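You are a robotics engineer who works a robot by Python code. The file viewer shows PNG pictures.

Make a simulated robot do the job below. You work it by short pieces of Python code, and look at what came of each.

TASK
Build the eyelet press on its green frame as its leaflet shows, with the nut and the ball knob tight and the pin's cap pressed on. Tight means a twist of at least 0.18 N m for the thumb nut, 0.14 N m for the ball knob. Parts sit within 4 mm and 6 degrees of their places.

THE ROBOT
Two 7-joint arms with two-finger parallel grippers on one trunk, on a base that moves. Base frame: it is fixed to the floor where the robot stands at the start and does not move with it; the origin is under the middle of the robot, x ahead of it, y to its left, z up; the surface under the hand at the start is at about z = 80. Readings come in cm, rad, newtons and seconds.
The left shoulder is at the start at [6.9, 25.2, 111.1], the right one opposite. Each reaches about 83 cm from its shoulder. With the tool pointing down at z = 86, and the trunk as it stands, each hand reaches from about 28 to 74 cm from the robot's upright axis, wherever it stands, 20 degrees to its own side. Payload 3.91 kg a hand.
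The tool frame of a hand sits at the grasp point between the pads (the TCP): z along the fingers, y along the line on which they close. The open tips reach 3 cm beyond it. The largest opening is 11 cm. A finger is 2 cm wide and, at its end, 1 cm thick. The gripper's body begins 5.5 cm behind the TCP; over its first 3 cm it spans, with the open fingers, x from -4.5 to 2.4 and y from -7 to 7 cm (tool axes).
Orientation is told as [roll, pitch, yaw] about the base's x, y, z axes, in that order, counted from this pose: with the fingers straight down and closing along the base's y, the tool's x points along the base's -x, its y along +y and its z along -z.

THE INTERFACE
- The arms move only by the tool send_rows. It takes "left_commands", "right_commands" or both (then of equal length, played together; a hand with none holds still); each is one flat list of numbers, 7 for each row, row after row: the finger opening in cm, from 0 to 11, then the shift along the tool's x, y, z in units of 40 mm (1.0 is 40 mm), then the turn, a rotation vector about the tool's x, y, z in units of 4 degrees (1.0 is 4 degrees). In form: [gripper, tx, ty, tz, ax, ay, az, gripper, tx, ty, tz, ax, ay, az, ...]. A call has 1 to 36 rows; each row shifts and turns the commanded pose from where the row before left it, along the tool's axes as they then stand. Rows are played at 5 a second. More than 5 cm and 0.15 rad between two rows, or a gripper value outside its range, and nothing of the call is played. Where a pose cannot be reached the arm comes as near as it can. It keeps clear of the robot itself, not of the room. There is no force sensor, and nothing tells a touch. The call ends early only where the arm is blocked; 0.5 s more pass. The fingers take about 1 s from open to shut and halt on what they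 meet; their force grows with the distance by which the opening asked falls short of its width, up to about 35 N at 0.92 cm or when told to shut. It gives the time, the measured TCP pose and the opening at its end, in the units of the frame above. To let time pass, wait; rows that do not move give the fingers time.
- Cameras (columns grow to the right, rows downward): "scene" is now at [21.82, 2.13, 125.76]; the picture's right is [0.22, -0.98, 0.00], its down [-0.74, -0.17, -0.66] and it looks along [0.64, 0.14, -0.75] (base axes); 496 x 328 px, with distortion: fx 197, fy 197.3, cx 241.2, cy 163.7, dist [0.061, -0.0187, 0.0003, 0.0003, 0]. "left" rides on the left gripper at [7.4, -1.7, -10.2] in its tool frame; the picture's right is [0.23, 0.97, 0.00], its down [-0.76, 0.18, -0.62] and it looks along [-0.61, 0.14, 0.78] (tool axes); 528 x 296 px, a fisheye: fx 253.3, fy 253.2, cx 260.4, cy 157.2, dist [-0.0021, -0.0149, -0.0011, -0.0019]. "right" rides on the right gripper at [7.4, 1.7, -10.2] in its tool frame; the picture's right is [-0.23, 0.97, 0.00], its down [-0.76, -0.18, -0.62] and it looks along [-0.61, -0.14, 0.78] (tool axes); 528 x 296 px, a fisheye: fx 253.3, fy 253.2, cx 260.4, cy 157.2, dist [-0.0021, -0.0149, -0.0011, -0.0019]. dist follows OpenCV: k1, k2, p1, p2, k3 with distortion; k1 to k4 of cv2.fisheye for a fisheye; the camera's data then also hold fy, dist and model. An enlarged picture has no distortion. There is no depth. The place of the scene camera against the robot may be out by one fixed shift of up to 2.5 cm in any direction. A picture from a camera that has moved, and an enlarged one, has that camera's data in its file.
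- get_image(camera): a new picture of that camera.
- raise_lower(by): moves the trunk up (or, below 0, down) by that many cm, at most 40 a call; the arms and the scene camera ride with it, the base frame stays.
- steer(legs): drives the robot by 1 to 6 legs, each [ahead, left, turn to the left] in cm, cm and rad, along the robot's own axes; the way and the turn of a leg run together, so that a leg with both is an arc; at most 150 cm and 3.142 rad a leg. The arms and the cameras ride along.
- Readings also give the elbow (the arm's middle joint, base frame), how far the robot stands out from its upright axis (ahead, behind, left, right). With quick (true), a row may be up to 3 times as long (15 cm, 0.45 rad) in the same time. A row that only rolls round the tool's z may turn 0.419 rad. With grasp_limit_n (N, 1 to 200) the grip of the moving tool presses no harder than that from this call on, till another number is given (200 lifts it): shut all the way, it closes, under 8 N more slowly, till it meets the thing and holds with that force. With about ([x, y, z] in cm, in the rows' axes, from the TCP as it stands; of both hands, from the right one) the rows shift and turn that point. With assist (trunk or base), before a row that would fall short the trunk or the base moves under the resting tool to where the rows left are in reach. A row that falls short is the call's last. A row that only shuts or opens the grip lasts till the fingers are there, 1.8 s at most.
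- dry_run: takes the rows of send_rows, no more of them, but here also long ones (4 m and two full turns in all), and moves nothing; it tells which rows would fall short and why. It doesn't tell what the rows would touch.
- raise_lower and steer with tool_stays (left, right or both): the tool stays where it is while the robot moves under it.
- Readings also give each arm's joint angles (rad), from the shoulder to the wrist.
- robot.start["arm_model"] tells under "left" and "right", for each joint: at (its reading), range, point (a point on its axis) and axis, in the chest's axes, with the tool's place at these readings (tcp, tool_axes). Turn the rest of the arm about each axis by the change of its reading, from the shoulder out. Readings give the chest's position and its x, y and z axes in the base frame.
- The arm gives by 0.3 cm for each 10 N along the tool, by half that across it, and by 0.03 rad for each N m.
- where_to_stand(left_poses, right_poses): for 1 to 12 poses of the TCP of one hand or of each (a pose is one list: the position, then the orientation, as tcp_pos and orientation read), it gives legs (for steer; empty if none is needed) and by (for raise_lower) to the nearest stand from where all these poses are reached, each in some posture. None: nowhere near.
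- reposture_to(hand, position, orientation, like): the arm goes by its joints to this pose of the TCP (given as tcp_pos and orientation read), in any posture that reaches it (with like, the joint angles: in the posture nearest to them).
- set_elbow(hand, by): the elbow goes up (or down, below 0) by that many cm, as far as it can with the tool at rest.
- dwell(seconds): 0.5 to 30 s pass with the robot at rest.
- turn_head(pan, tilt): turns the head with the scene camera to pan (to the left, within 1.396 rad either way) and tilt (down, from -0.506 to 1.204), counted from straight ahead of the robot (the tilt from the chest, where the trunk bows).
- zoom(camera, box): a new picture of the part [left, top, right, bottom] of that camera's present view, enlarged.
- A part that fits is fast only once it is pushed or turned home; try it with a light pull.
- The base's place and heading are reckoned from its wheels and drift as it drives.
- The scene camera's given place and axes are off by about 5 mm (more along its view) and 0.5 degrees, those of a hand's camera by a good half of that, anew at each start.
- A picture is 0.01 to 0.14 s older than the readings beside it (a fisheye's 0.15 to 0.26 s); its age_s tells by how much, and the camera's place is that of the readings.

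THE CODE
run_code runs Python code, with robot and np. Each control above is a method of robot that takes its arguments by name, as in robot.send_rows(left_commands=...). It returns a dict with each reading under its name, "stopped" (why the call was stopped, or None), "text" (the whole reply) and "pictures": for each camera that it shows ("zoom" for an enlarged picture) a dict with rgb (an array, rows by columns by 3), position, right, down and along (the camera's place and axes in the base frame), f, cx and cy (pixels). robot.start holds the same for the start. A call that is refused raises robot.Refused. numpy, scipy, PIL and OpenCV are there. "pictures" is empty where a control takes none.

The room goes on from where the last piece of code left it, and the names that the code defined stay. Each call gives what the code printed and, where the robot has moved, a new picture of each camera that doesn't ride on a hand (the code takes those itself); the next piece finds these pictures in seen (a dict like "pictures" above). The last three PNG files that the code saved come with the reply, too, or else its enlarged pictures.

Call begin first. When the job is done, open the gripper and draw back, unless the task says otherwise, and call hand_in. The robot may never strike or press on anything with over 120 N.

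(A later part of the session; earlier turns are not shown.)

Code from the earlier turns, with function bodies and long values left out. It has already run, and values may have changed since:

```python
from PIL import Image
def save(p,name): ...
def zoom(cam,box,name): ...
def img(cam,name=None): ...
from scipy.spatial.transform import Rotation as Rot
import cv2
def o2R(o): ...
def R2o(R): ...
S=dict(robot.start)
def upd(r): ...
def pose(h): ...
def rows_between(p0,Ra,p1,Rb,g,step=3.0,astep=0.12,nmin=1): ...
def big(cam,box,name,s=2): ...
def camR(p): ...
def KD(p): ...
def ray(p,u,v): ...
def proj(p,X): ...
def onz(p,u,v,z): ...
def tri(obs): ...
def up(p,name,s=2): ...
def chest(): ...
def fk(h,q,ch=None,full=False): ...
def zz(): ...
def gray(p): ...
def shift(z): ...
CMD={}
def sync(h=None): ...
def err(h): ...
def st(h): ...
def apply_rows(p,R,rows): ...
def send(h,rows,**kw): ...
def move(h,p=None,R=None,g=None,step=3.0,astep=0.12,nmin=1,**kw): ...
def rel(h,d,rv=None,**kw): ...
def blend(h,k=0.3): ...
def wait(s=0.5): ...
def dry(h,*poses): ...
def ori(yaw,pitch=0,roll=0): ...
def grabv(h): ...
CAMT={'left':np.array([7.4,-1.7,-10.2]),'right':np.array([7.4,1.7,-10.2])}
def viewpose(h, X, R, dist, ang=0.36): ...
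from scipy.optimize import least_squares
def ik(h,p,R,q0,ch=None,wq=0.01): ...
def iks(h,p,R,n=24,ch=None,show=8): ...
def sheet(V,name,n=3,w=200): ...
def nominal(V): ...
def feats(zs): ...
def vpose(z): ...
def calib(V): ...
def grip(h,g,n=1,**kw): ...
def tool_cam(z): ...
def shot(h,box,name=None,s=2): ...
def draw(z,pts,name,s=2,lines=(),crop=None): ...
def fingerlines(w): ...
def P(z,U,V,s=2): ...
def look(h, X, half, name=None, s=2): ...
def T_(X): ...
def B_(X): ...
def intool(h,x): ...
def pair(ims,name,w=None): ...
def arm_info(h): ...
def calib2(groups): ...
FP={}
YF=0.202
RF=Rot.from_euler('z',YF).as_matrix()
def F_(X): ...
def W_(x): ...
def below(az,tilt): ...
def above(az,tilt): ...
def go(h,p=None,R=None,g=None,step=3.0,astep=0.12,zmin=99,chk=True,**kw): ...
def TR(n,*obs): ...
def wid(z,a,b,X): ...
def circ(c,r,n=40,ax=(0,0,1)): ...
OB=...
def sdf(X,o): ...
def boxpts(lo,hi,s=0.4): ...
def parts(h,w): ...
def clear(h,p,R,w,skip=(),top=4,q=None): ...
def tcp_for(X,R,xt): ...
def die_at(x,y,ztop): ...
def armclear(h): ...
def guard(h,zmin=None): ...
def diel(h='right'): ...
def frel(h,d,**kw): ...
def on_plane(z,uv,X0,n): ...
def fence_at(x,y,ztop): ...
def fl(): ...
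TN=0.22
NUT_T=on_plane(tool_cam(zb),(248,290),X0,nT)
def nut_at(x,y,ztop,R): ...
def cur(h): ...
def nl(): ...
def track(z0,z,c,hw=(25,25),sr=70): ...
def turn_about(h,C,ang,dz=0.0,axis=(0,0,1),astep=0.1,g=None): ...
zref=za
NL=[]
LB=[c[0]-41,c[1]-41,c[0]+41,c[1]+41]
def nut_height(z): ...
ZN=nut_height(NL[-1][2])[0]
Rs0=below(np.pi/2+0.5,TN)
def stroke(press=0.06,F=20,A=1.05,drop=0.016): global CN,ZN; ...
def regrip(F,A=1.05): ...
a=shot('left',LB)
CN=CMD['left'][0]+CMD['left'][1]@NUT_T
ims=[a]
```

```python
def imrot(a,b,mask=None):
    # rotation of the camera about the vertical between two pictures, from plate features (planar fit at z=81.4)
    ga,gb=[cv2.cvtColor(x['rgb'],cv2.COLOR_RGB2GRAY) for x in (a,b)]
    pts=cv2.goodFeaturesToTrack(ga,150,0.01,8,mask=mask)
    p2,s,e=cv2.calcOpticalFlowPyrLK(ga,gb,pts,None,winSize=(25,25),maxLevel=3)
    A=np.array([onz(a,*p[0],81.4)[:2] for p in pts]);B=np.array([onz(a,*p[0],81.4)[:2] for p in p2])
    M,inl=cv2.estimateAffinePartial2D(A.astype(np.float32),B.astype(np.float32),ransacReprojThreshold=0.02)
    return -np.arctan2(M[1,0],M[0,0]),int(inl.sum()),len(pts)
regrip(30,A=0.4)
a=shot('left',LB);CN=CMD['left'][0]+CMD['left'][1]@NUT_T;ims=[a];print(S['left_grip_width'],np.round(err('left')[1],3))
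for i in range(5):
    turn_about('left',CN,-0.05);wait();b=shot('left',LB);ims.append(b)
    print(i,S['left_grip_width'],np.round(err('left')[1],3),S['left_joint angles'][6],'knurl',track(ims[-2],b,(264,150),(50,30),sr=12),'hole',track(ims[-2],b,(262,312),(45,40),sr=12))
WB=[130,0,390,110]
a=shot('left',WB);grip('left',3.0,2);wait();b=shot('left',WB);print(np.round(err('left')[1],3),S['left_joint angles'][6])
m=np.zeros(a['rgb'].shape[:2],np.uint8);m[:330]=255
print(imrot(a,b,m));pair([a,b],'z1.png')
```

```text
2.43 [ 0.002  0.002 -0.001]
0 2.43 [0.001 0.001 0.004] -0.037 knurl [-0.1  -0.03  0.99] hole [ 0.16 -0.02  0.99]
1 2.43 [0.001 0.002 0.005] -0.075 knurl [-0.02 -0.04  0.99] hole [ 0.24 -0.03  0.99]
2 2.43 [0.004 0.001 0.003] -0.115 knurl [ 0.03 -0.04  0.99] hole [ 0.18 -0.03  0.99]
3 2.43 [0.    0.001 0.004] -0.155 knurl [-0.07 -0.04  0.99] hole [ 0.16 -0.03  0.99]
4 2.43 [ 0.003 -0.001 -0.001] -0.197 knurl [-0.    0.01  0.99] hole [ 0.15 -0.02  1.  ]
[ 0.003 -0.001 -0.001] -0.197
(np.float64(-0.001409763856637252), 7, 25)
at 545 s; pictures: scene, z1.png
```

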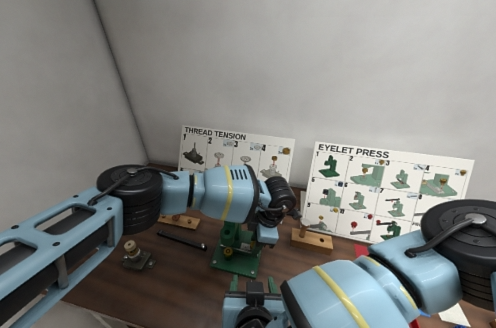

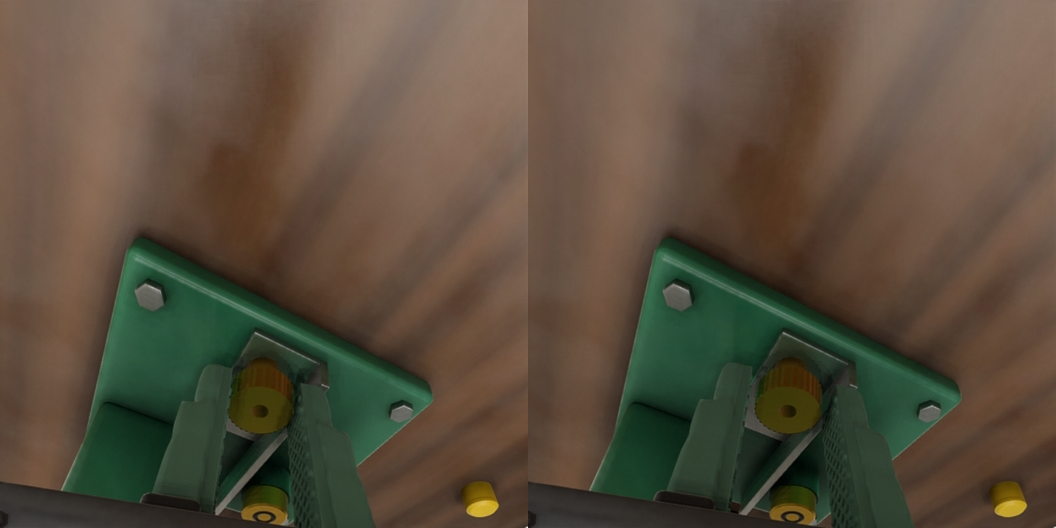

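```python
def tighten(n,da=0.07):
    a=shot('left',LB);CN=CMD['left'][0]+CMD['left'][1]@NUT_T;ims=[a];print(S['left_grip_width'],np.round(err('left')[1],3));ns=0
    for i in range(n):
        turn_about('left',CN,-da);wait();b=shot('left',LB);ims.append(b);k=track(ims[-2],b,(264,150),(50,30),sr=12);hh=track(ims[-2],b,(262,312),(45,40),sr=12)
        print(i,S['left_grip_width'],np.round(err('left')[1],3),'knurl',k,'hole',hh)
        if k[0]-hh[0]<-4: ns+=1
        if ns>=2: break
    return ns
regrip(35,A=0.25)
ns=tighten(15)
a=shot('left',WB);grip('left',3.0,2);wait();b=shot('left',WB);print(np.round(err('left')[1],3))
for c in ((150,295),(401,411),(260,411),(478,497)): print(c,track(a,b,c,(14,14),sr=10))
print(a['f'])
```

```text
2.38 [ 0.001  0.002 -0.003]
0 2.34 [ 0.001 -0.001  0.004] knurl [-6.96 -0.15  0.83] hole [ 0.95 -0.21  0.99]
1 2.34 [-0.004 -0.004  0.01 ] knurl [-3.02 -2.65  0.93] hole [ 1.24 -2.45  0.99]
[-0.002 -0.001 -0.001]
(150, 295) [-0.38  1.11  0.97]
(401, 411) [ 0.82 -0.88  0.98]
(260, 411) [ 0.18 -0.09  0.99]
(478, 497) [ 2.29 -1.6   0.95]
392.4
at 551 s; pictures: scene, 1124_zoom.png, 1125_zoom.png, 1128_zoom.png
```

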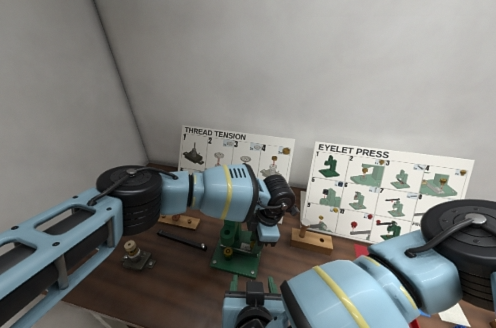

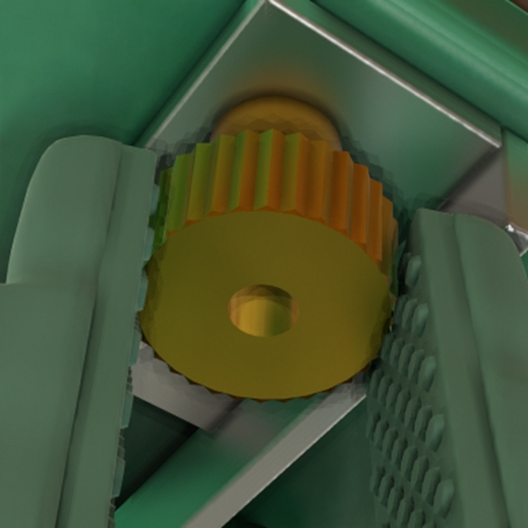

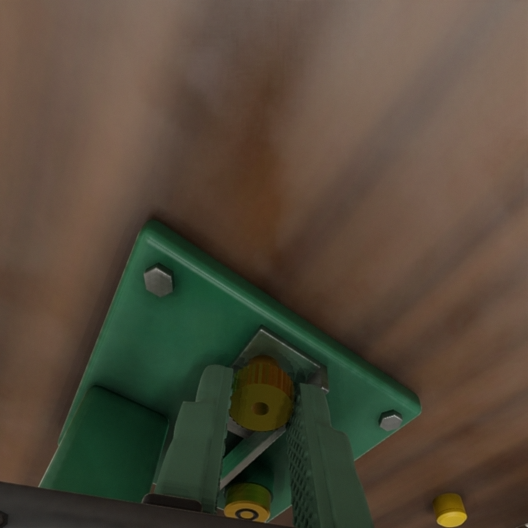

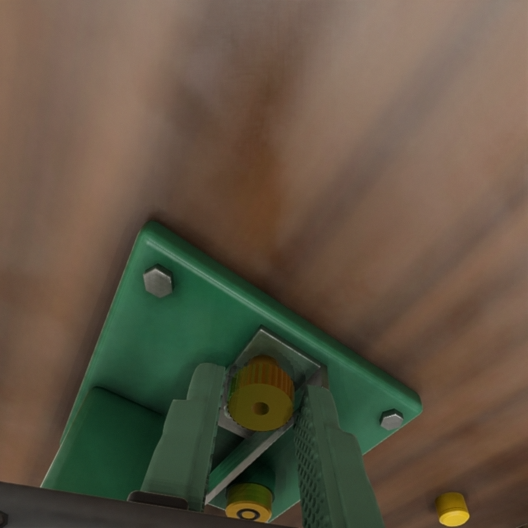

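```python
def springback(h,a,b,pts):
    # small pose change of the hand between two pictures from tracked points with known places
    uv=proj(a,pts);d=np.array([track(a,b,c,(13,13),sr=10) for c in uv]);p0=np.mean(pts[:1],0)
    def f(x):
        Q=Rot.from_rotvec(x[3:]).as_matrix();z=dict(a);z['position']=p0+Q@(a['position']-p0)+x[:3]
        for k in('right','down','along'): z[k]=Q@a[k]
        return np.r_[((proj(z,pts)-uv)-d[:,:2]).ravel()/0.15,x[:3]/0.05,x[3:5]/0.003]
    s=least_squares(f,np.zeros(6));return np.round(s.x,4),np.round(d,2).tolist()
PTS=np.array([W_([3.81,-7.09,84.1]),FP['bFR'],FP['bBR'],W_([0,0,84.05]),B_([47.23,8.28,81.55])])
print(springback('left',a,b,PTS))
grip('left',0,1,grasp_limit_n=35);send('left',[[0,0,0,0,0,0,0]]*2);wait()
ns=tighten(4,da=0.035)
a=shot('left',WB);grip('left',3.0,2);wait();b=shot('left',WB);print(np.round(err('left')[1],3))
print(springback('left',a,b,PTS));save(b,'z1.png')
```

```text
(array([ 0.009 , -0.0046,  0.0135,  0.0001, -0.0004, -0.0099]), [[0.18, -0.09, 0.99], [0.9, -0.88, 0.99], [-0.5, 1.1, 0.97], [1.46, 0.0, 0.98], [2.58, -0.91, 0.99]])
2.37 [-0.002 -0.001 -0.001]
0 2.37 [-0.003 -0.001  0.006] knurl [-0.04 -0.01  0.99] hole [ 0.09 -0.04  1.  ]
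1 2.37 [-0.003 -0.001  0.005] knurl [0.08 0.02 0.98] hole [ 0.1  -0.02  1.  ]
2 2.37 [-0.004 -0.002  0.003] knurl [-0.02 -0.03  0.98] hole [ 0.12 -0.02  1.  ]
3 2.37 [-0.003 -0.     0.005] knurl [-0.05 -0.02  0.98] hole [ 0.04 -0.02  1.  ]
[-0.003 -0.     0.005]
(array([ 0.0009,  0.0016,  0.0015, -0.0004,  0.    , -0.0008]), [[0.05, -0.04, 0.99], [0.08, -0.14, 0.99], [-0.03, 0.07, 0.99], [0.21, 0.0, 1.0], [0.19, -0.09, 1.0]])
at 558 s; pictures: scene, z1.png
```

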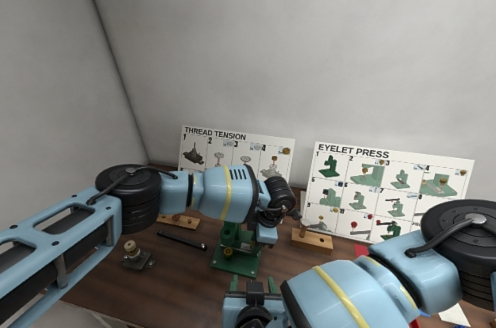

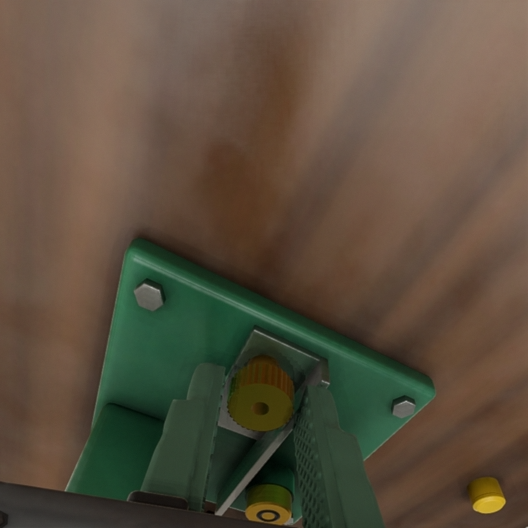

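```python
import glob,os
fs=sorted(glob.glob('*_zoom.png'),key=lambda s:int(s.split('_')[0]));print(len(fs),fs[-22:])
def ld(f): return np.array(Image.open(f).convert('RGB'))
sel=fs[-12:]
Image.fromarray(np.vstack([np.hstack([ld(f)[70:270,110:420] if np.mean(ld(f)[20:60,200:300,1].astype(float)-ld(f)[20:60,200:300,0])>-5 else cv2.resize(ld(f)[345:410,212:312],(310,200),interpolation=cv2.INTER_CUBIC) for f in sel[k:k+4]]) for k in (0,4,8)])).save('z1.png')
```

```text
0 []
Traceback (most recent call last):
  File "code88", line 6, in <module>
    Image.fromarray(np.vstack([np.hstack([ld(f)[70:270,110:420] if np.mean(ld(f)[20:60,200:300,1].astype(float)-ld(f)[20:60,200:300,0])>-5 else cv2.resize(ld(f)[345:410,212:312],(310,200),interpolation=cv2.INTER_CUBIC) for f in sel[k:k+4]]) for k in (0,4,8)])).save('z1.png')
                               ~~~~~~~~~^^^^^^^^^^^^^^^^^^^^^^^^^^^^^^^^^^^^^^^^^^^^^^^^^^^^^^^^^^^^^^^^^^^^^^^^^^^^^^^^^^^^^^^^^^^^^^^^^^^^^^^^^^^^^^^^^^^^^^^^^^^^^^^^^^^^^^^^^^^^^^^^^^^^^^^^^^^^^^^^^^^^^^^^^^^^^^^^^^^^^^^^^^^^^^^^^^^^^^^^
ValueError: need at least one array to concatenate
at 558 s; pictures: none, as the robot has not moved
```

```python
LOG=[]
def kn(tag):
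    b=shot('left',LB)
    if LOG:
        k=track(LOG[-1],b,(264,150),(50,30),sr=13);hh=track(LOG[-1],b,(262,312),(45,40),sr=12)
        print(tag,'w',S['left_grip_width'],np.round(err('left')[0],2),np.round(err('left')[1],3),'knurl-hole',round(k[0]-hh[0],2),k[2],'hole',hh[:2])
    else: k=hh=[0]
    LOG.append(b);return k[0]-hh[0]
kn('open')
grip('left',0,1,grasp_limit_n=35);send('left',[[0,0,0,0,0,0,0]]*2);wait();kn('closed')
CN=CMD['left'][0]+CMD['left'][1]@NUT_T;print('az',R2o(CMD['left'][1])[2]-YF-np.pi/2)
ns=0
for i in range(16):
    turn_about('left',CN,-0.04);wait();d=kn(f't{i}')
    if d<-2: ns+=1
    if ns>=2: break
a=shot('left',WB);grip('left',3.0,2);wait();b=shot('left',WB);kn('released');print(springback('left',a,b,PTS)[0])
wait(2);kn('later')
Image.fromarray(np.hstack([x['rgb'][70:420,110:420] for x in LOG[-4:]])).save('z1.png')
```

```text
closed w 2.34 [0.02 0.06 0.03] [-0.003 -0.     0.005] knurl-hole 0.02 0.99 hole [-0.09  0.03]
az 0.21999999999998887
t0 w 2.34 [0.03 0.06 0.03] [-0.002 -0.002  0.005] knurl-hole -0.08 0.98 hole [ 0.13 -0.01]
t1 w 2.34 [0.04 0.09 0.05] [-0.002 -0.003  0.002] knurl-hole -0.06 0.99 hole [0.13 0.02]
t2 w 2.34 [0.04 0.1  0.05] [-0.003  0.001  0.007] knurl-hole -0.08 0.99 hole [ 0.09 -0.02]
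t3 w 2.34 [0.04 0.09 0.05] [-0.004 -0.001  0.005] knurl-hole -0.29 0.98 hole [0.03 0.1 ]
t4 w 2.34 [-0.13  0.04 -0.02] [-0.004 -0.001  0.002] knurl-hole -0.16 0.98 hole [0.12 0.02]
t5 w 2.34 [-0.12  0.04 -0.02] [-0.003 -0.002  0.001] knurl-hole -0.14 0.98 hole [ 0.09 -0.03]
t6 w 2.34 [-0.12  0.04 -0.02] [-0.003  0.001  0.008] knurl-hole -0.22 0.98 hole [ 0.08 -0.04]
t7 w 2.34 [ 0.02 -0.01  0.08] [-0.003 -0.     0.007] knurl-hole -0.35 0.97 hole [0.17 0.13]
t8 w 2.34 [ 0.03 -0.01  0.08] [-0.003 -0.001  0.004] knurl-hole -0.42 0.97 hole [0.02 0.09]
t9 w 2.34 [ 0.03 -0.01  0.08] [-0.004  0.001  0.003] knurl-hole -0.35 0.98 hole [0.09 0.06]
t10 w 2.34 [0.07 0.07 0.13] [-0.003 -0.002  0.002] knurl-hole -0.54 0.97 hole [-0.05  0.12]
t11 w 2.34 [0.07 0.08 0.13] [-0.007 -0.001  0.006] knurl-hole -0.48 0.98 hole [ 0.19 -0.05]
t12 w 2.34 [0.08 0.08 0.13] [-0.005  0.     0.007] knurl-hole -0.11 0.97 hole [ 0.16 -0.11]
t13 w 2.34 [0.02 0.08 0.15] [0.    0.003 0.005] knurl-hole -1.19 0.98 hole [ 0.28 -0.14]
t14 w 2.34 [0.02 0.09 0.15] [-0.002  0.005  0.005] knurl-hole -0.12 0.98 hole [ 0.1  -0.04]
t15 w 2.34 [0.02 0.08 0.15] [-0.     0.003  0.003] knurl-hole -0.51 0.97 hole [ 0.08 -0.05]
released w 2.98 [ 0.05 -0.03 -0.  ] [-0.002  0.004  0.001] knurl-hole 0.42 0.97 hole [ 9.1  -2.76]
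Traceback (most recent call last):
  File "code89", line 18, in <module>
    a=shot('left',WB);grip('left',3.0,2);wait();b=shot('left',WB);kn('released');print(springback('left',a,b,PTS)[0])
                                                                                       ~~~~~~~~~~^^^^^^^^^^^^^^^^
  File "code87", line 4, in springback
    uv=proj(a,pts);d=np.array([track(a,b,c,(13,13),sr=10) for c in uv]);p0=np.mean(pts[:1],0)
                               ~~~~~^^^^^^^^^^^^^^^^^^^^^
  File "code78", line 4, in track
    x0,y0=max(u-hw[0]-sr,0),max(v-hw[1]-sr,0);m=cv2.matchTemplate(g[y0:v+hw[1]+sr,x0:u+hw[0]+sr],t,cv2.TM_CCOEFF_NORMED);_,mx,_,l=cv2.minMaxLoc(m)
                                                ~~~~~~~~~~~~~~~~~^^^^^^^^^^^^^^^^^^^^^^^^^^^^^^^^^^^^^^^^^^^^^^^^^^^^^^^
cv2.error: OpenCV(4.12.0) /io/opencv/modules/imgproc/src/templmatch.cpp:587: error: (-215:Assertion failed) corr.rows <= img.rows + templ.rows - 1 && corr.cols <= img.cols + templ.cols - 1 in function 'crossCorr'
at 576 s; pictures: scene, 1204_zoom.png, 1207_zoom.png, 1208_zoom.png
```

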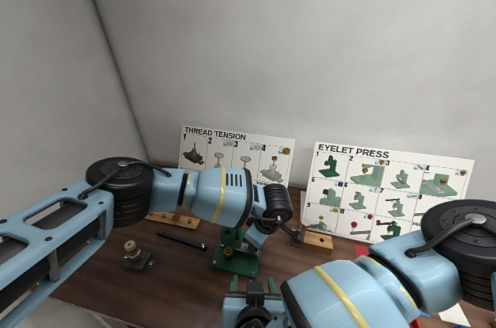

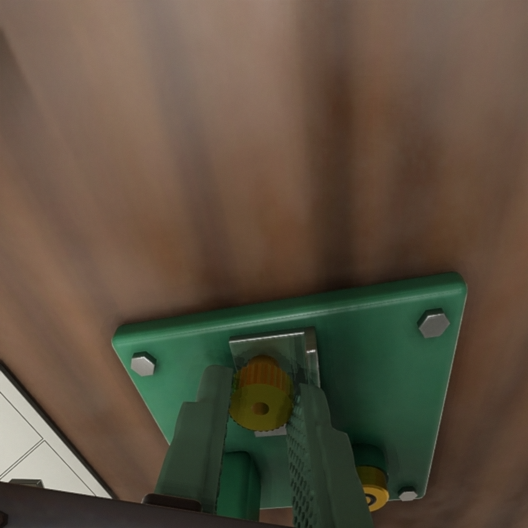

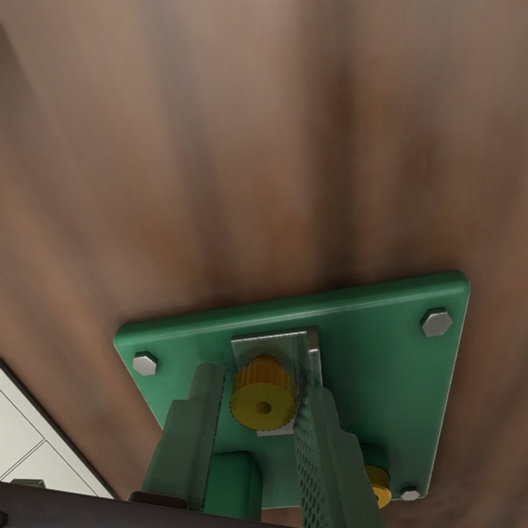

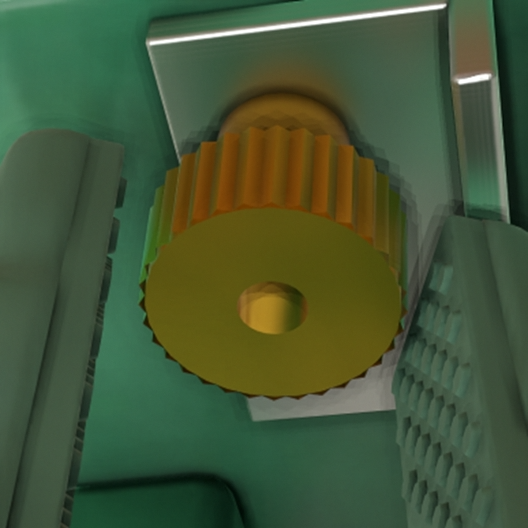

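```python
def azl(): return R2o(CMD['left'][1])[2]-YF-np.pi/2
def back(A):
    grip('left',3.3,1);blend('left',0.4)
    turn_about('left',CMD['left'][0]+CMD['left'][1]@NUT_T,A,astep=0.135);blend('left',0.4)
    R=below(np.pi/2+azl(),TN);move('left',nut_at(3.81,-7.09,84.2,R),R)
    wait();LOG.clear();kn('open')
    grip('left',0,1,grasp_limit_n=35);send('left',[[0,0,0,0,0,0,0]]*2);wait();kn('closed')
def tight2(n,da):
    CN=CMD['left'][0]+CMD['left'][1]@NUT_T;ns=0
    for i in range(n):
        turn_about('left',CN,-da);wait();d=kn(f't{i}')
        if d<-da*120*0.6: ns+=1
        if ns>=2: break
    a=shot('left',WB);grip('left',3.0,2);wait();b=shot('left',WB);kn('released')
    uv=proj(a,PTS);ok=(uv[:,0]>25)&(uv[:,0]<503)&(uv[:,1]>25)&(uv[:,1]<503);print('springback',springback('left',a,b,PTS[ok])[0],'az',azl())
back(0.628);tight2(9,0.07)
z=look('right',W_([3.81,-7.09,83.3]),2.0);print(nut_height(z));pair([LOG[-1],z],'z1.png')
```

```text
closed w 2.37 [ 0.14 -0.07  0.07] [ 0.    -0.001 -0.003] knurl-hole 0.07 0.97 hole [-8.62 -0.06]
t0 w 2.37 [ 0.14 -0.08  0.07] [-0.001 -0.     0.003] knurl-hole -0.09 0.99 hole [ 0.17 -0.  ]
t1 w 2.37 [0.   0.03 0.05] [ 0.    -0.001  0.006] knurl-hole -0.21 0.98 hole [ 0.24 -0.01]
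t2 w 2.37 [0.   0.03 0.05] [-0.001 -0.     0.002] knurl-hole -0.18 0.96 hole [ 0.31 -0.02]
t3 w 2.37 [ 0.08 -0.07 -0.01] [-0.001 -0.001  0.006] knurl-hole -0.22 0.95 hole [0.07 0.06]
t4 w 2.37 [ 0.02 -0.17  0.02] [ 0.001 -0.002  0.003] knurl-hole -0.81 0.95 hole [ 0.2  -0.11]
t5 w 2.37 [ 0.02 -0.17  0.02] [0.    0.001 0.005] knurl-hole -0.46 0.96 hole [0.06 0.24]
t6 w 2.38 [ 0.09 -0.05  0.  ] [-0.001 -0.002  0.002] knurl-hole -0.76 0.96 hole [0.26 0.01]
t7 w 2.38 [ 0.09 -0.06  0.  ] [-0.002 -0.001  0.001] knurl-hole -0.92 0.97 hole [ 0.31 -0.25]
t8 w 2.38 [-0.04 -0.07 -0.01] [-0.    -0.001  0.006] knurl-hole -0.76 0.98 hole [0.17 0.14]
released w 2.98 [ 0.07 -0.09 -0.05] [-0.001 -0.004 -0.002] knurl-hole -0.19 0.98 hole [8.12 1.21]
springback [ 0.0677 -0.0535  0.0382 -0.001  -0.0014 -0.0076] az -0.4202700594982083
(np.float64(84.17711014492754), np.float64(0.91), np.float64(0.95))
at 591 s; pictures: scene, z1.png
```

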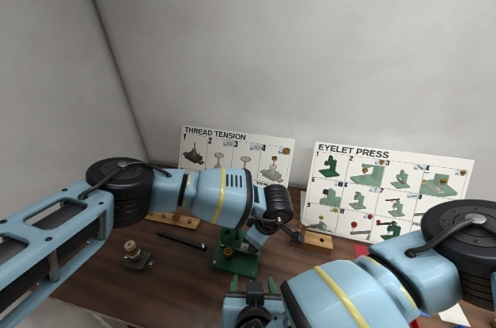

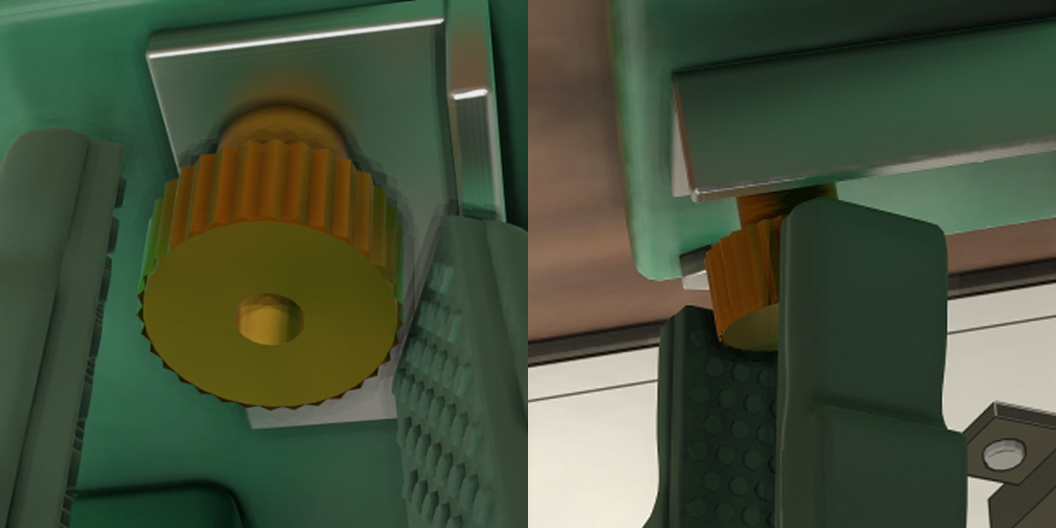

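```python
grip('left',3.6,1);go('left',CMD['left'][0]+RF@[0,-1,8],step=1.5);go('left',W_([0,-4,108]),below(np.pi/2,0.1))
for az,tl,d in ((1.2,1.0,22),(1.3,1.05,20),(1.0,1.0,20)):
    R=below(az,tl);p=viewpose('right',W_([3.8,-7,82.3]),R,d,ang=0.30);print(F_(p),F_(p+R@CAMT['right']),clear('right',p,R,7),dry('right',(W_([-6,-16,96]),below(0.8,0.6)),(p,R))[:190])
```

```text
[  0.65131394 -14.94878418  88.88203399] [ -5.49206278 -26.05898446  88.16623223] [(3.53, 'cam', 'tray'), (4.71, 'body', 'ramstand'), (5.28, 'fing', 'ramstand'), (5.34, 'cam', 'table')] every row is in reach
[  2.04948461 -13.69841805  88.00989142] [ -2.94025578 -25.31680614  86.66618424] [(2.59, 'cam', 'tray'), (2.62, 'body', 'ramstand'), (3.77, 'cam', 'table'), (4.02, 'fing', 'ramstand')] every row is in reach
[  0.30701438 -12.63451529  88.34874015] [ -7.92115987 -22.30275071  87.63293839] [(4.08, 'cam', 'pin'), (4.45, 'fing', 'fence'), (4.54, 'fing', 'plate'), (4.8, 'cam', 'table')] every row is in reach
at 595 s; pictures: scene
```

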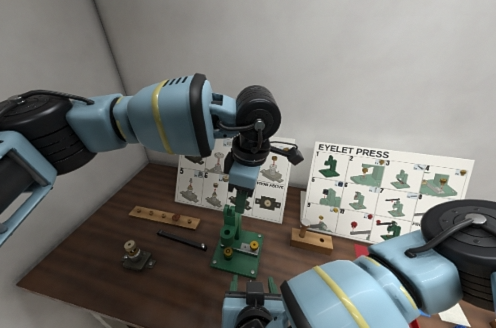

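```python
R=below(1.2,1.0);p=viewpose('right',W_([3.8,-7,82.3]),R,22,ang=0.30)
go('right',W_([-6,-16,96]),below(0.8,0.6));go('right',p+[0,0,4],R);go('right',p,R);wait();st('right')
z=look('right',W_([3.81,-7.09,82.6]),1.9);draw(z,[],'z1.png',lines=[circ(W_([3.81,-7.09,81.6]),0.7),circ(W_([3.81,-7.09,84.0]),1.22)])
```

```text
R pos [60.04  9.68 88.93] err [-0.01  0.07  0.04] [ 0.001 -0.001  0.   ] grip 6.98 q [ 1.68  0.62 -1.98  1.8  -2.54  0.13 -2.44] elb [ 52. -33. 114.] t 599.4
at 599 s; pictures: scene, z1.png
```

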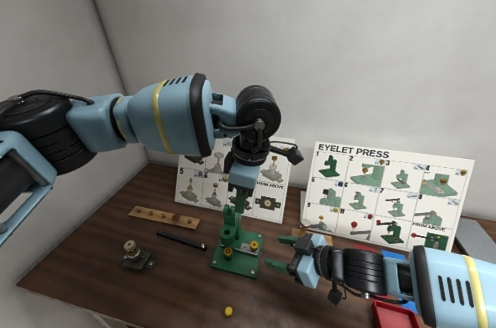

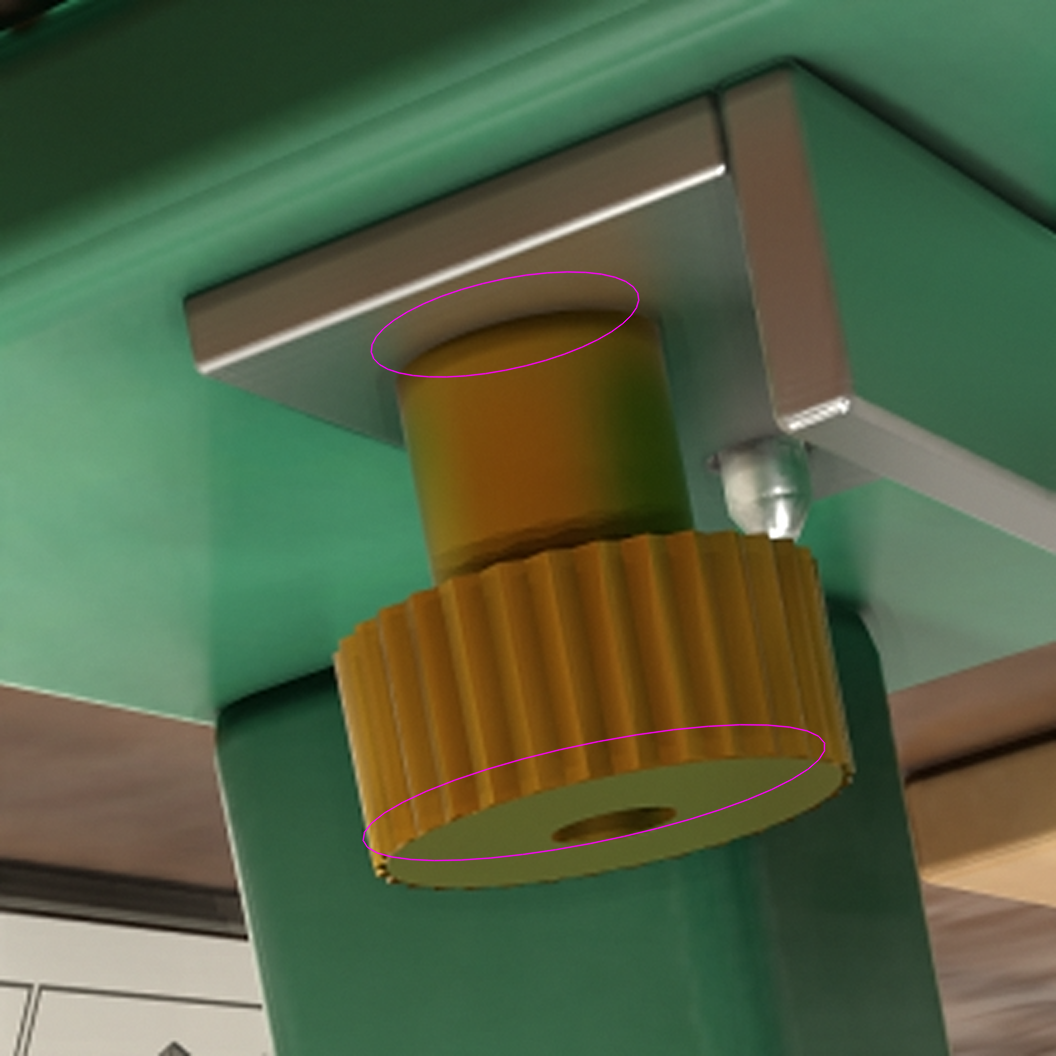

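```python
R=below(1.15,1.03);p=viewpose('right',W_([3.8,-7,82.3]),R,32,ang=0.28);print(F_(p),clear('right',p,R,7))
go('right',p,R)
R=below(np.pi/2+0.52,TN);go('left',nut_at(3.81,-8,93,R),R,g=3.4);go('left',nut_at(3.81,-7.09,87,R),step=1.5);go('left',nut_at(3.81,-7.09,84.2,R),step=1);wait();st('left')
c=proj(img('right'),W_([3.81,-7.09,82.6]))[0];RB=[c[0]-16,c[1]-16,c[0]+16,c[1]+16]
zr0=shot('right',RB,'z1.png');print(zr0['f']/np.linalg.norm(zr0['position']-W_([3.81,-7.09,82.6])))
```

```text
[ -4.4386991  -23.32397883  91.61778357] [(5.21, 'cam', 'tray'), (7.54, 'fing', 'pin'), (7.66, 'cam', 'table'), (8.48, 'body', 'pin')]
L pos [61.83 17.45 86.4 ] err [-0.08  0.02  0.01] [-0.001 -0.001 -0.001] grip 3.37 q [ 1.69  0.11 -1.75  1.16 -1.68  1.52  0.03] elb [ 44.  35. 113.] t 605.0
62.15481574241293
at 605 s; pictures: scene, z1.png
```

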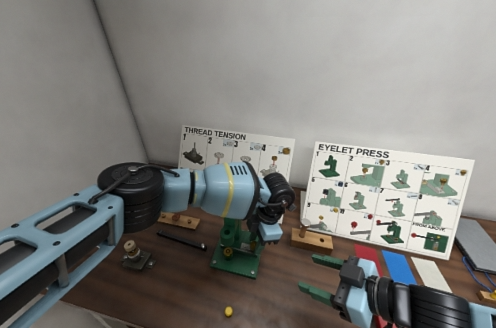

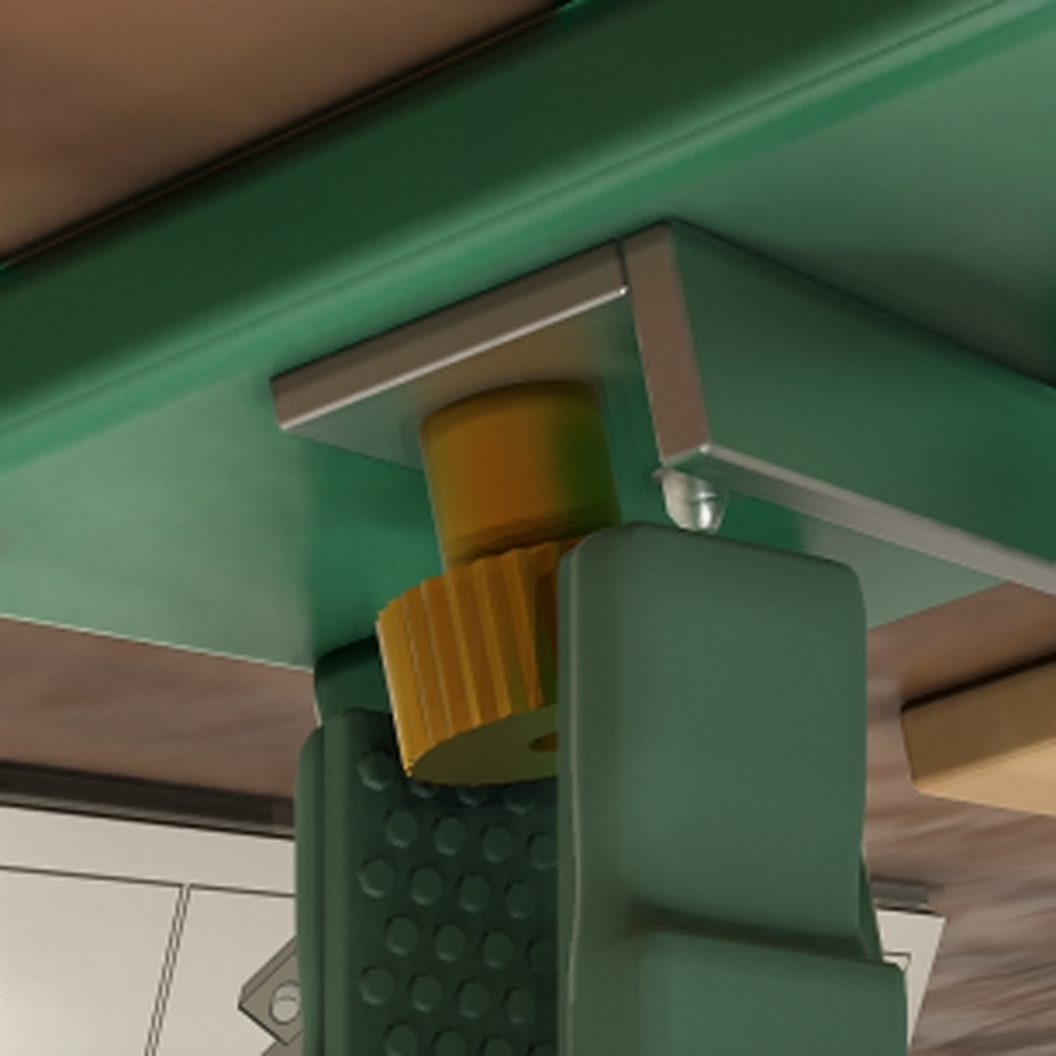

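```python
def hub():
    z=shot('right',RB);f=track(zr0,z,(310,135),(30,30),sr=25);t=track(zr0,z,(240,207),(45,20),sr=25);return round((t[1]-f[1])/62,3),t[2],z
def tight3(n,da):
    CN=CMD['left'][0]+CMD['left'][1]@NUT_T;ns=0
    for i in range(n):
        turn_about('left',CN,-da);wait();d=kn(f'{hub()[:2]}')
        if abs(d)>da*120*0.5: ns+=1
        if ns>=2: break
    a=shot('left',WB);grip('left',3.0,2);wait();b=shot('left',WB);kn('released')
    uv=proj(a,PTS);ok=(uv[:,0]>25)&(uv[:,0]<503)&(uv[:,1]>25)&(uv[:,1]<503);print('springback',springback('left',a,b,PTS[ok])[0],'az',azl(),hub()[:2])
    return ns
LOG.clear();kn('open');grip('left',0,1,grasp_limit_n=35);send('left',[[0,0,0,0,0,0,0]]*2);wait();kn('closed')
ns=tight3(10,0.1)
if ns<2:
    back(1.0);ns=tight3(10,0.1)
save(hub()[2],'z1.png')
```

```text
closed w 2.45 [0.12 0.01 0.11] [-0.    -0.003 -0.001] knurl-hole 0.31 0.98 hole [8.87 6.58]
(np.float64(-0.0), np.float64(0.99)) w 2.44 [ 0.   -0.06  0.02] [ 0.003 -0.004  0.001] knurl-hole 12.12 0.77 hole [-0.76  4.78]
(np.float64(-0.001), np.float64(0.99)) w 2.38 [0.07 0.04 0.07] [ 0.002 -0.001  0.001] knurl-hole 10.51 0.73 hole [ 1.35 -2.18]
released w 2.96 [0.07 0.04 0.07] [ 0.002 -0.001  0.001] knurl-hole -0.01 0.99 hole [-0.08  0.01]
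springback [-0.0014 -0.0012 -0.0008  0.0002 -0.     -0.0001] az 0.31925779098882456 (np.float64(-0.013), np.float64(0.99))
at 610 s; pictures: scene, z1.png
```

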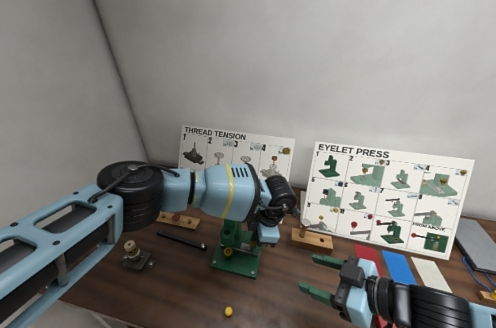

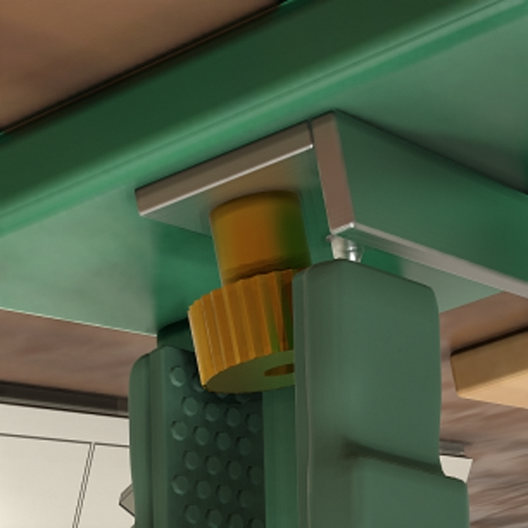

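```python
def lagtest(n=8,da=0.628/8,F=35):
    CN=CMD['left'][0]+CMD['left'][1]@NUT_T;runs=[]
    turn_about('left',CN,-0.1,g=3.2);turn_about('left',CN,0.1)
    for closed in (0,1):
        if closed: LOG.clear();wait();kn('open');grip('left',0,1,grasp_limit_n=F);send('left',[[0,0,0,0,0,0,0]]*2);wait();kn('closed')
        out=[]
        for i in range(n):
            turn_about('left',CN,-da);z=shot('left',WB);e=err('left')[1][2];wait();z2=shot('left',WB);out.append((z,z2,e,err('left')[1][2]))
            if closed: kn(f'{hub()[0]}')
        runs.append(out)
        if not closed: turn_about('left',CN,n*da)
    grip('left',3.2,1)
    res=[]
    for a,b in zip(*runs):
        uv=proj(a[1],PTS);ok=(uv[:,0]>25)&(uv[:,0]<503)&(uv[:,1]>25)&(uv[:,1]<503);ok[3]=False
        res.append([springback('left',a[0],b[0],PTS[ok])[0][5],springback('left',a[1],b[1],PTS[ok])[0][5],b[2]-a[2],b[3]-a[3]])
    print(np.round(res,4));print('mean lag',np.round(np.mean(res,0),4),'-> N m',np.round(np.mean(res,0)/0.03,2))
lagtest();save(hub()[2],'z1.png')
```

```text
closed w 2.37 [ 0.03 -0.01  0.03] [-0.     0.003  0.001] knurl-hole -0.12 0.98 hole [ 0.04 -0.83]
-0.001 w 2.36 [0.05 0.03 0.02] [0.003 0.    0.002] knurl-hole -8.26 0.86 hole [-0.86  4.1 ]
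-0.002 w 2.37 [ 0.03  0.13 -0.03] [0.002 0.001 0.008] knurl-hole -4.97 0.9 hole [ 0.96 -1.25]
-0.014 w 2.37 [ 0.02  0.12 -0.03] [ 0.002 -0.     0.002] knurl-hole -0.56 0.97 hole [0.19 0.07]
-0.01 w 2.37 [0.04 0.02 0.05] [ 0.004 -0.002  0.007] knurl-hole -0.75 0.96 hole [ 0.39 -0.05]
-0.012 w 2.38 [0.04 0.04 0.05] [ 0.003 -0.002  0.003] knurl-hole -2.09 0.93 hole [ 0.43 -1.09]
-0.019 w 2.42 [-0.   -0.01  0.11] [ 0.003 -0.004  0.009] knurl-hole -9.09 0.83 hole [0.03 0.21]
-0.003 w 2.43 [-0.   -0.01  0.11] [ 0.003 -0.004  0.001] knurl-hole -10.65 0.82 hole [ 0.61 -0.21]
-0.004 w 2.45 [0.14 0.1  0.18] [0.    0.    0.001] knurl-hole -10.52 0.82 hole [ 0.63 -0.74]
[[-0.0239  0.0004  0.003  -0.002 ]
 [-0.0241  0.0061  0.0084  0.0017]
 [-0.0098  0.0016  0.011  -0.0018]
 [-0.0222  0.0038  0.0127  0.0042]
 [ 0.0344  0.0067  0.0154  0.006 ]
 [-0.0077  0.01    0.012   0.0078]
 [-0.0141 -0.0022  0.0026 -0.0054]
 [ 0.0324  0.0041  0.0087  0.0024]]
mean lag [-0.0044  0.0038  0.0092  0.0016] -> N m [-0.15  0.13  0.31  0.05]
at 632 s; pictures: scene, z1.png
```

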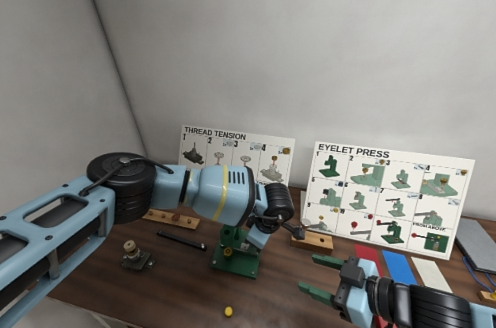

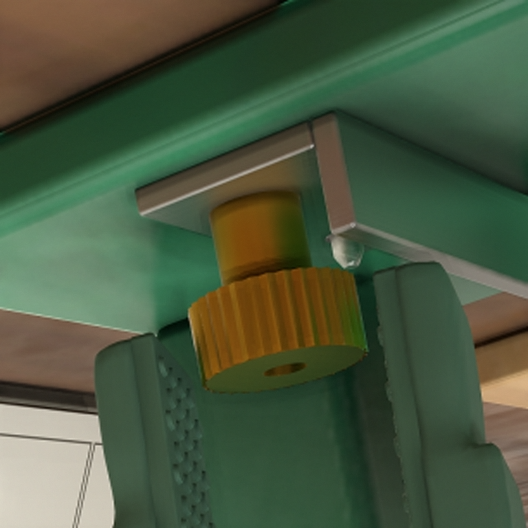

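```python
zr1=shot('right',RB)
back(0.31)
CN=CMD['left'][0]+CMD['left'][1]@NUT_T
for i in range(3):
    turn_about('left',CN,-0.07);print('lag',np.round(err('left')[1],3));wait();kn('t')
grip('left',3.4,1);turn_about('left',CN,-0.1);wait()
zr2=shot('right',RB);print(track(zr1,zr2,(270,315),(40,25),sr=12),track(zr1,zr2,(310,135),(30,30),sr=12));pair([zr1,zr2],'z1.png')
```

```text
closed w 2.37 [-0.04  0.08  0.  ] [ 0.004 -0.002 -0.001] knurl-hole 0.01 0.98 hole [4.93 8.72]
lag [ 0.005 -0.003  0.011]
t w 2.37 [-0.05  0.12  0.  ] [ 0.005 -0.004  0.006] knurl-hole -6.1 0.82 hole [ 1.11 -3.19]
lag [ 0.001 -0.007  0.01 ]
t w 2.36 [ 0.16 -0.06  0.  ] [ 0.002 -0.006  0.004] knurl-hole -6.13 0.81 hole [-0.64  2.84]
lag [ 0.002 -0.008  0.013]
t w 2.39 [ 0.16 -0.05  0.  ] [ 0.002 -0.005  0.007] knurl-hole -8.13 0.83 hole [ 0.76 -1.37]
[4.97 4.22 0.93] [0.28 0.32 0.99]
at 641 s; pictures: scene, z1.png
```

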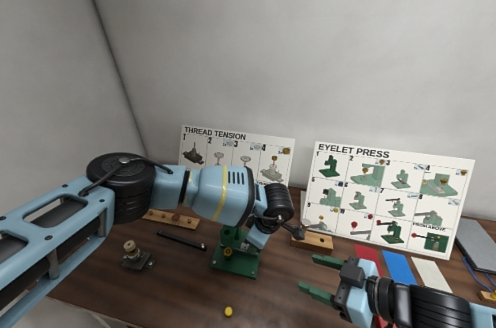

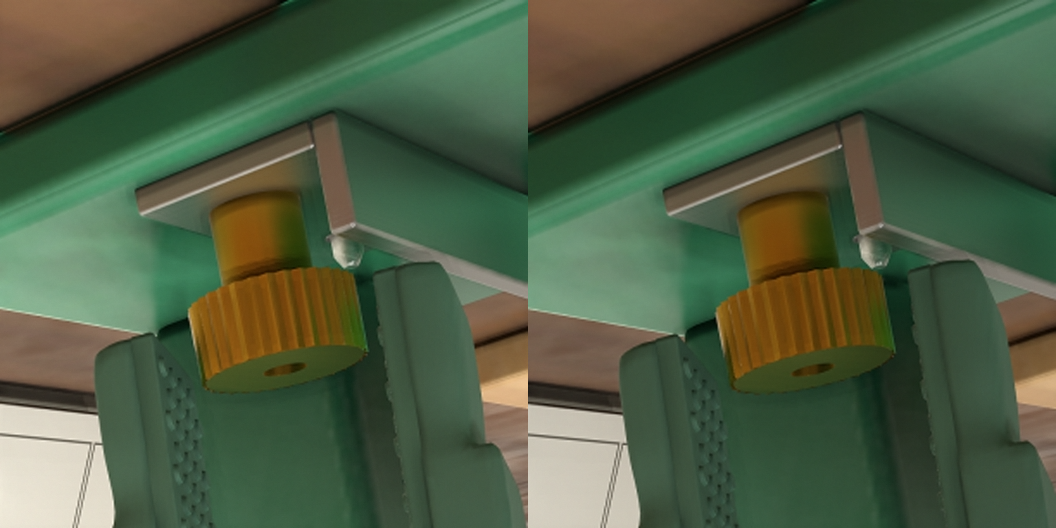

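```python
OB['nut']=('c',[3.81,-7.09],1.25,81.5,84.2)
grip('left',3.6,1);go('left',CMD['left'][0]+RF@[0,-1,8],step=1.5);go('left',W_([-2,-6,107]),below(np.pi/2,0.1));go('left',W_([-4,18,107]),below(np.pi/2,0.0),g=8)
go('right',W_([-6,-28,100]),below(0.6,0.6));
Xs=W_([-4.5,-56,81])
R=below(-0.3,0.0);go('right',viewpose('right',Xs+RF@[-2,0,0],R,27),R);wait();za=look('right',Xs+RF@[-3,0,0],7,'z1.png');st('right')
```

```text
R pos [ 59.08 -31.47  96.23] err [-0.13 -0.05  0.2 ] [-0.003  0.002  0.   ] grip 6.98 q [ 2.03  1.4  -1.9   2.02 -1.64  1.39 -2.22] elb [ 36. -52. 121.] t 652.2
at 652 s; pictures: scene, z1.png
```

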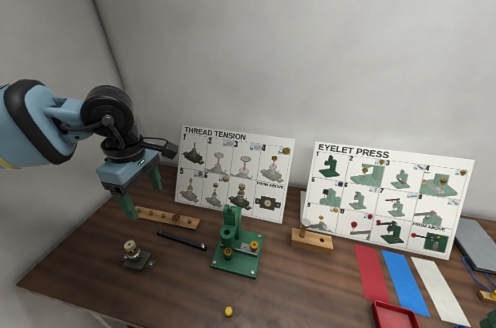

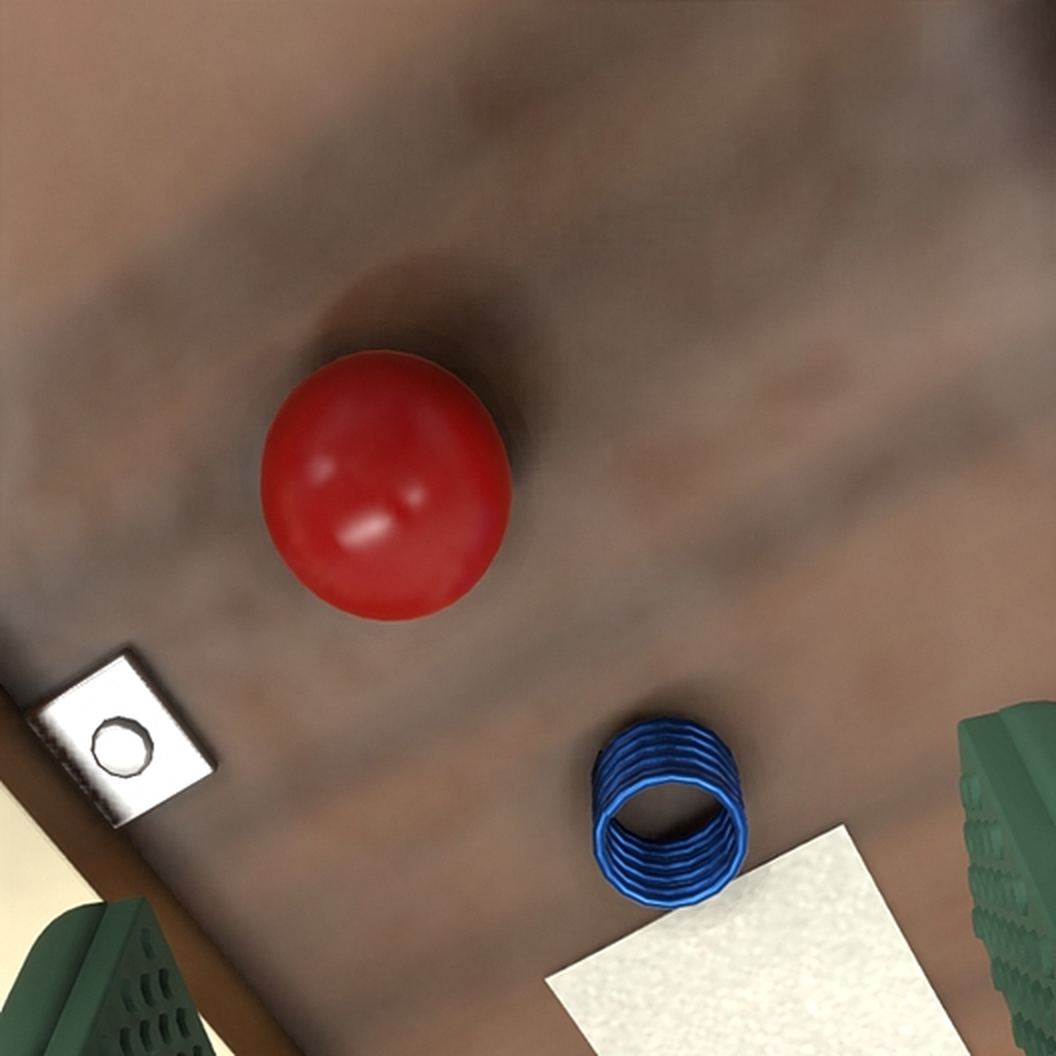

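```python
R=below(-1.2,0.65);p=viewpose('right',W_([-7.5,-57,81.5]),R,24);print(F_(p),dry('right',(p,R)),clear('right',p,R,7))
go('right',p,R);wait();zb=look('right',W_([-7.5,-57,81.5]),6,'z1.png');st('right')
```

```text
[-10.27028705 -49.28414154  90.58233009] every row is in reach [(7.54, 'fing', 'table'), (8.34, 'fing', 'tray'), (9.42, 'cam', 'tray'), (11.01, 'body', 'tray')]
R pos [ 56.26 -26.35  90.65] err [ 0.02 -0.08  0.05] [ 0.003  0.004 -0.002] grip 6.98 q [ 1.79  1.05 -2.    2.27 -2.34  1.75 -0.6 ] elb [ 46. -45. 118.] t 655.4
at 655 s; pictures: scene, z1.png
```

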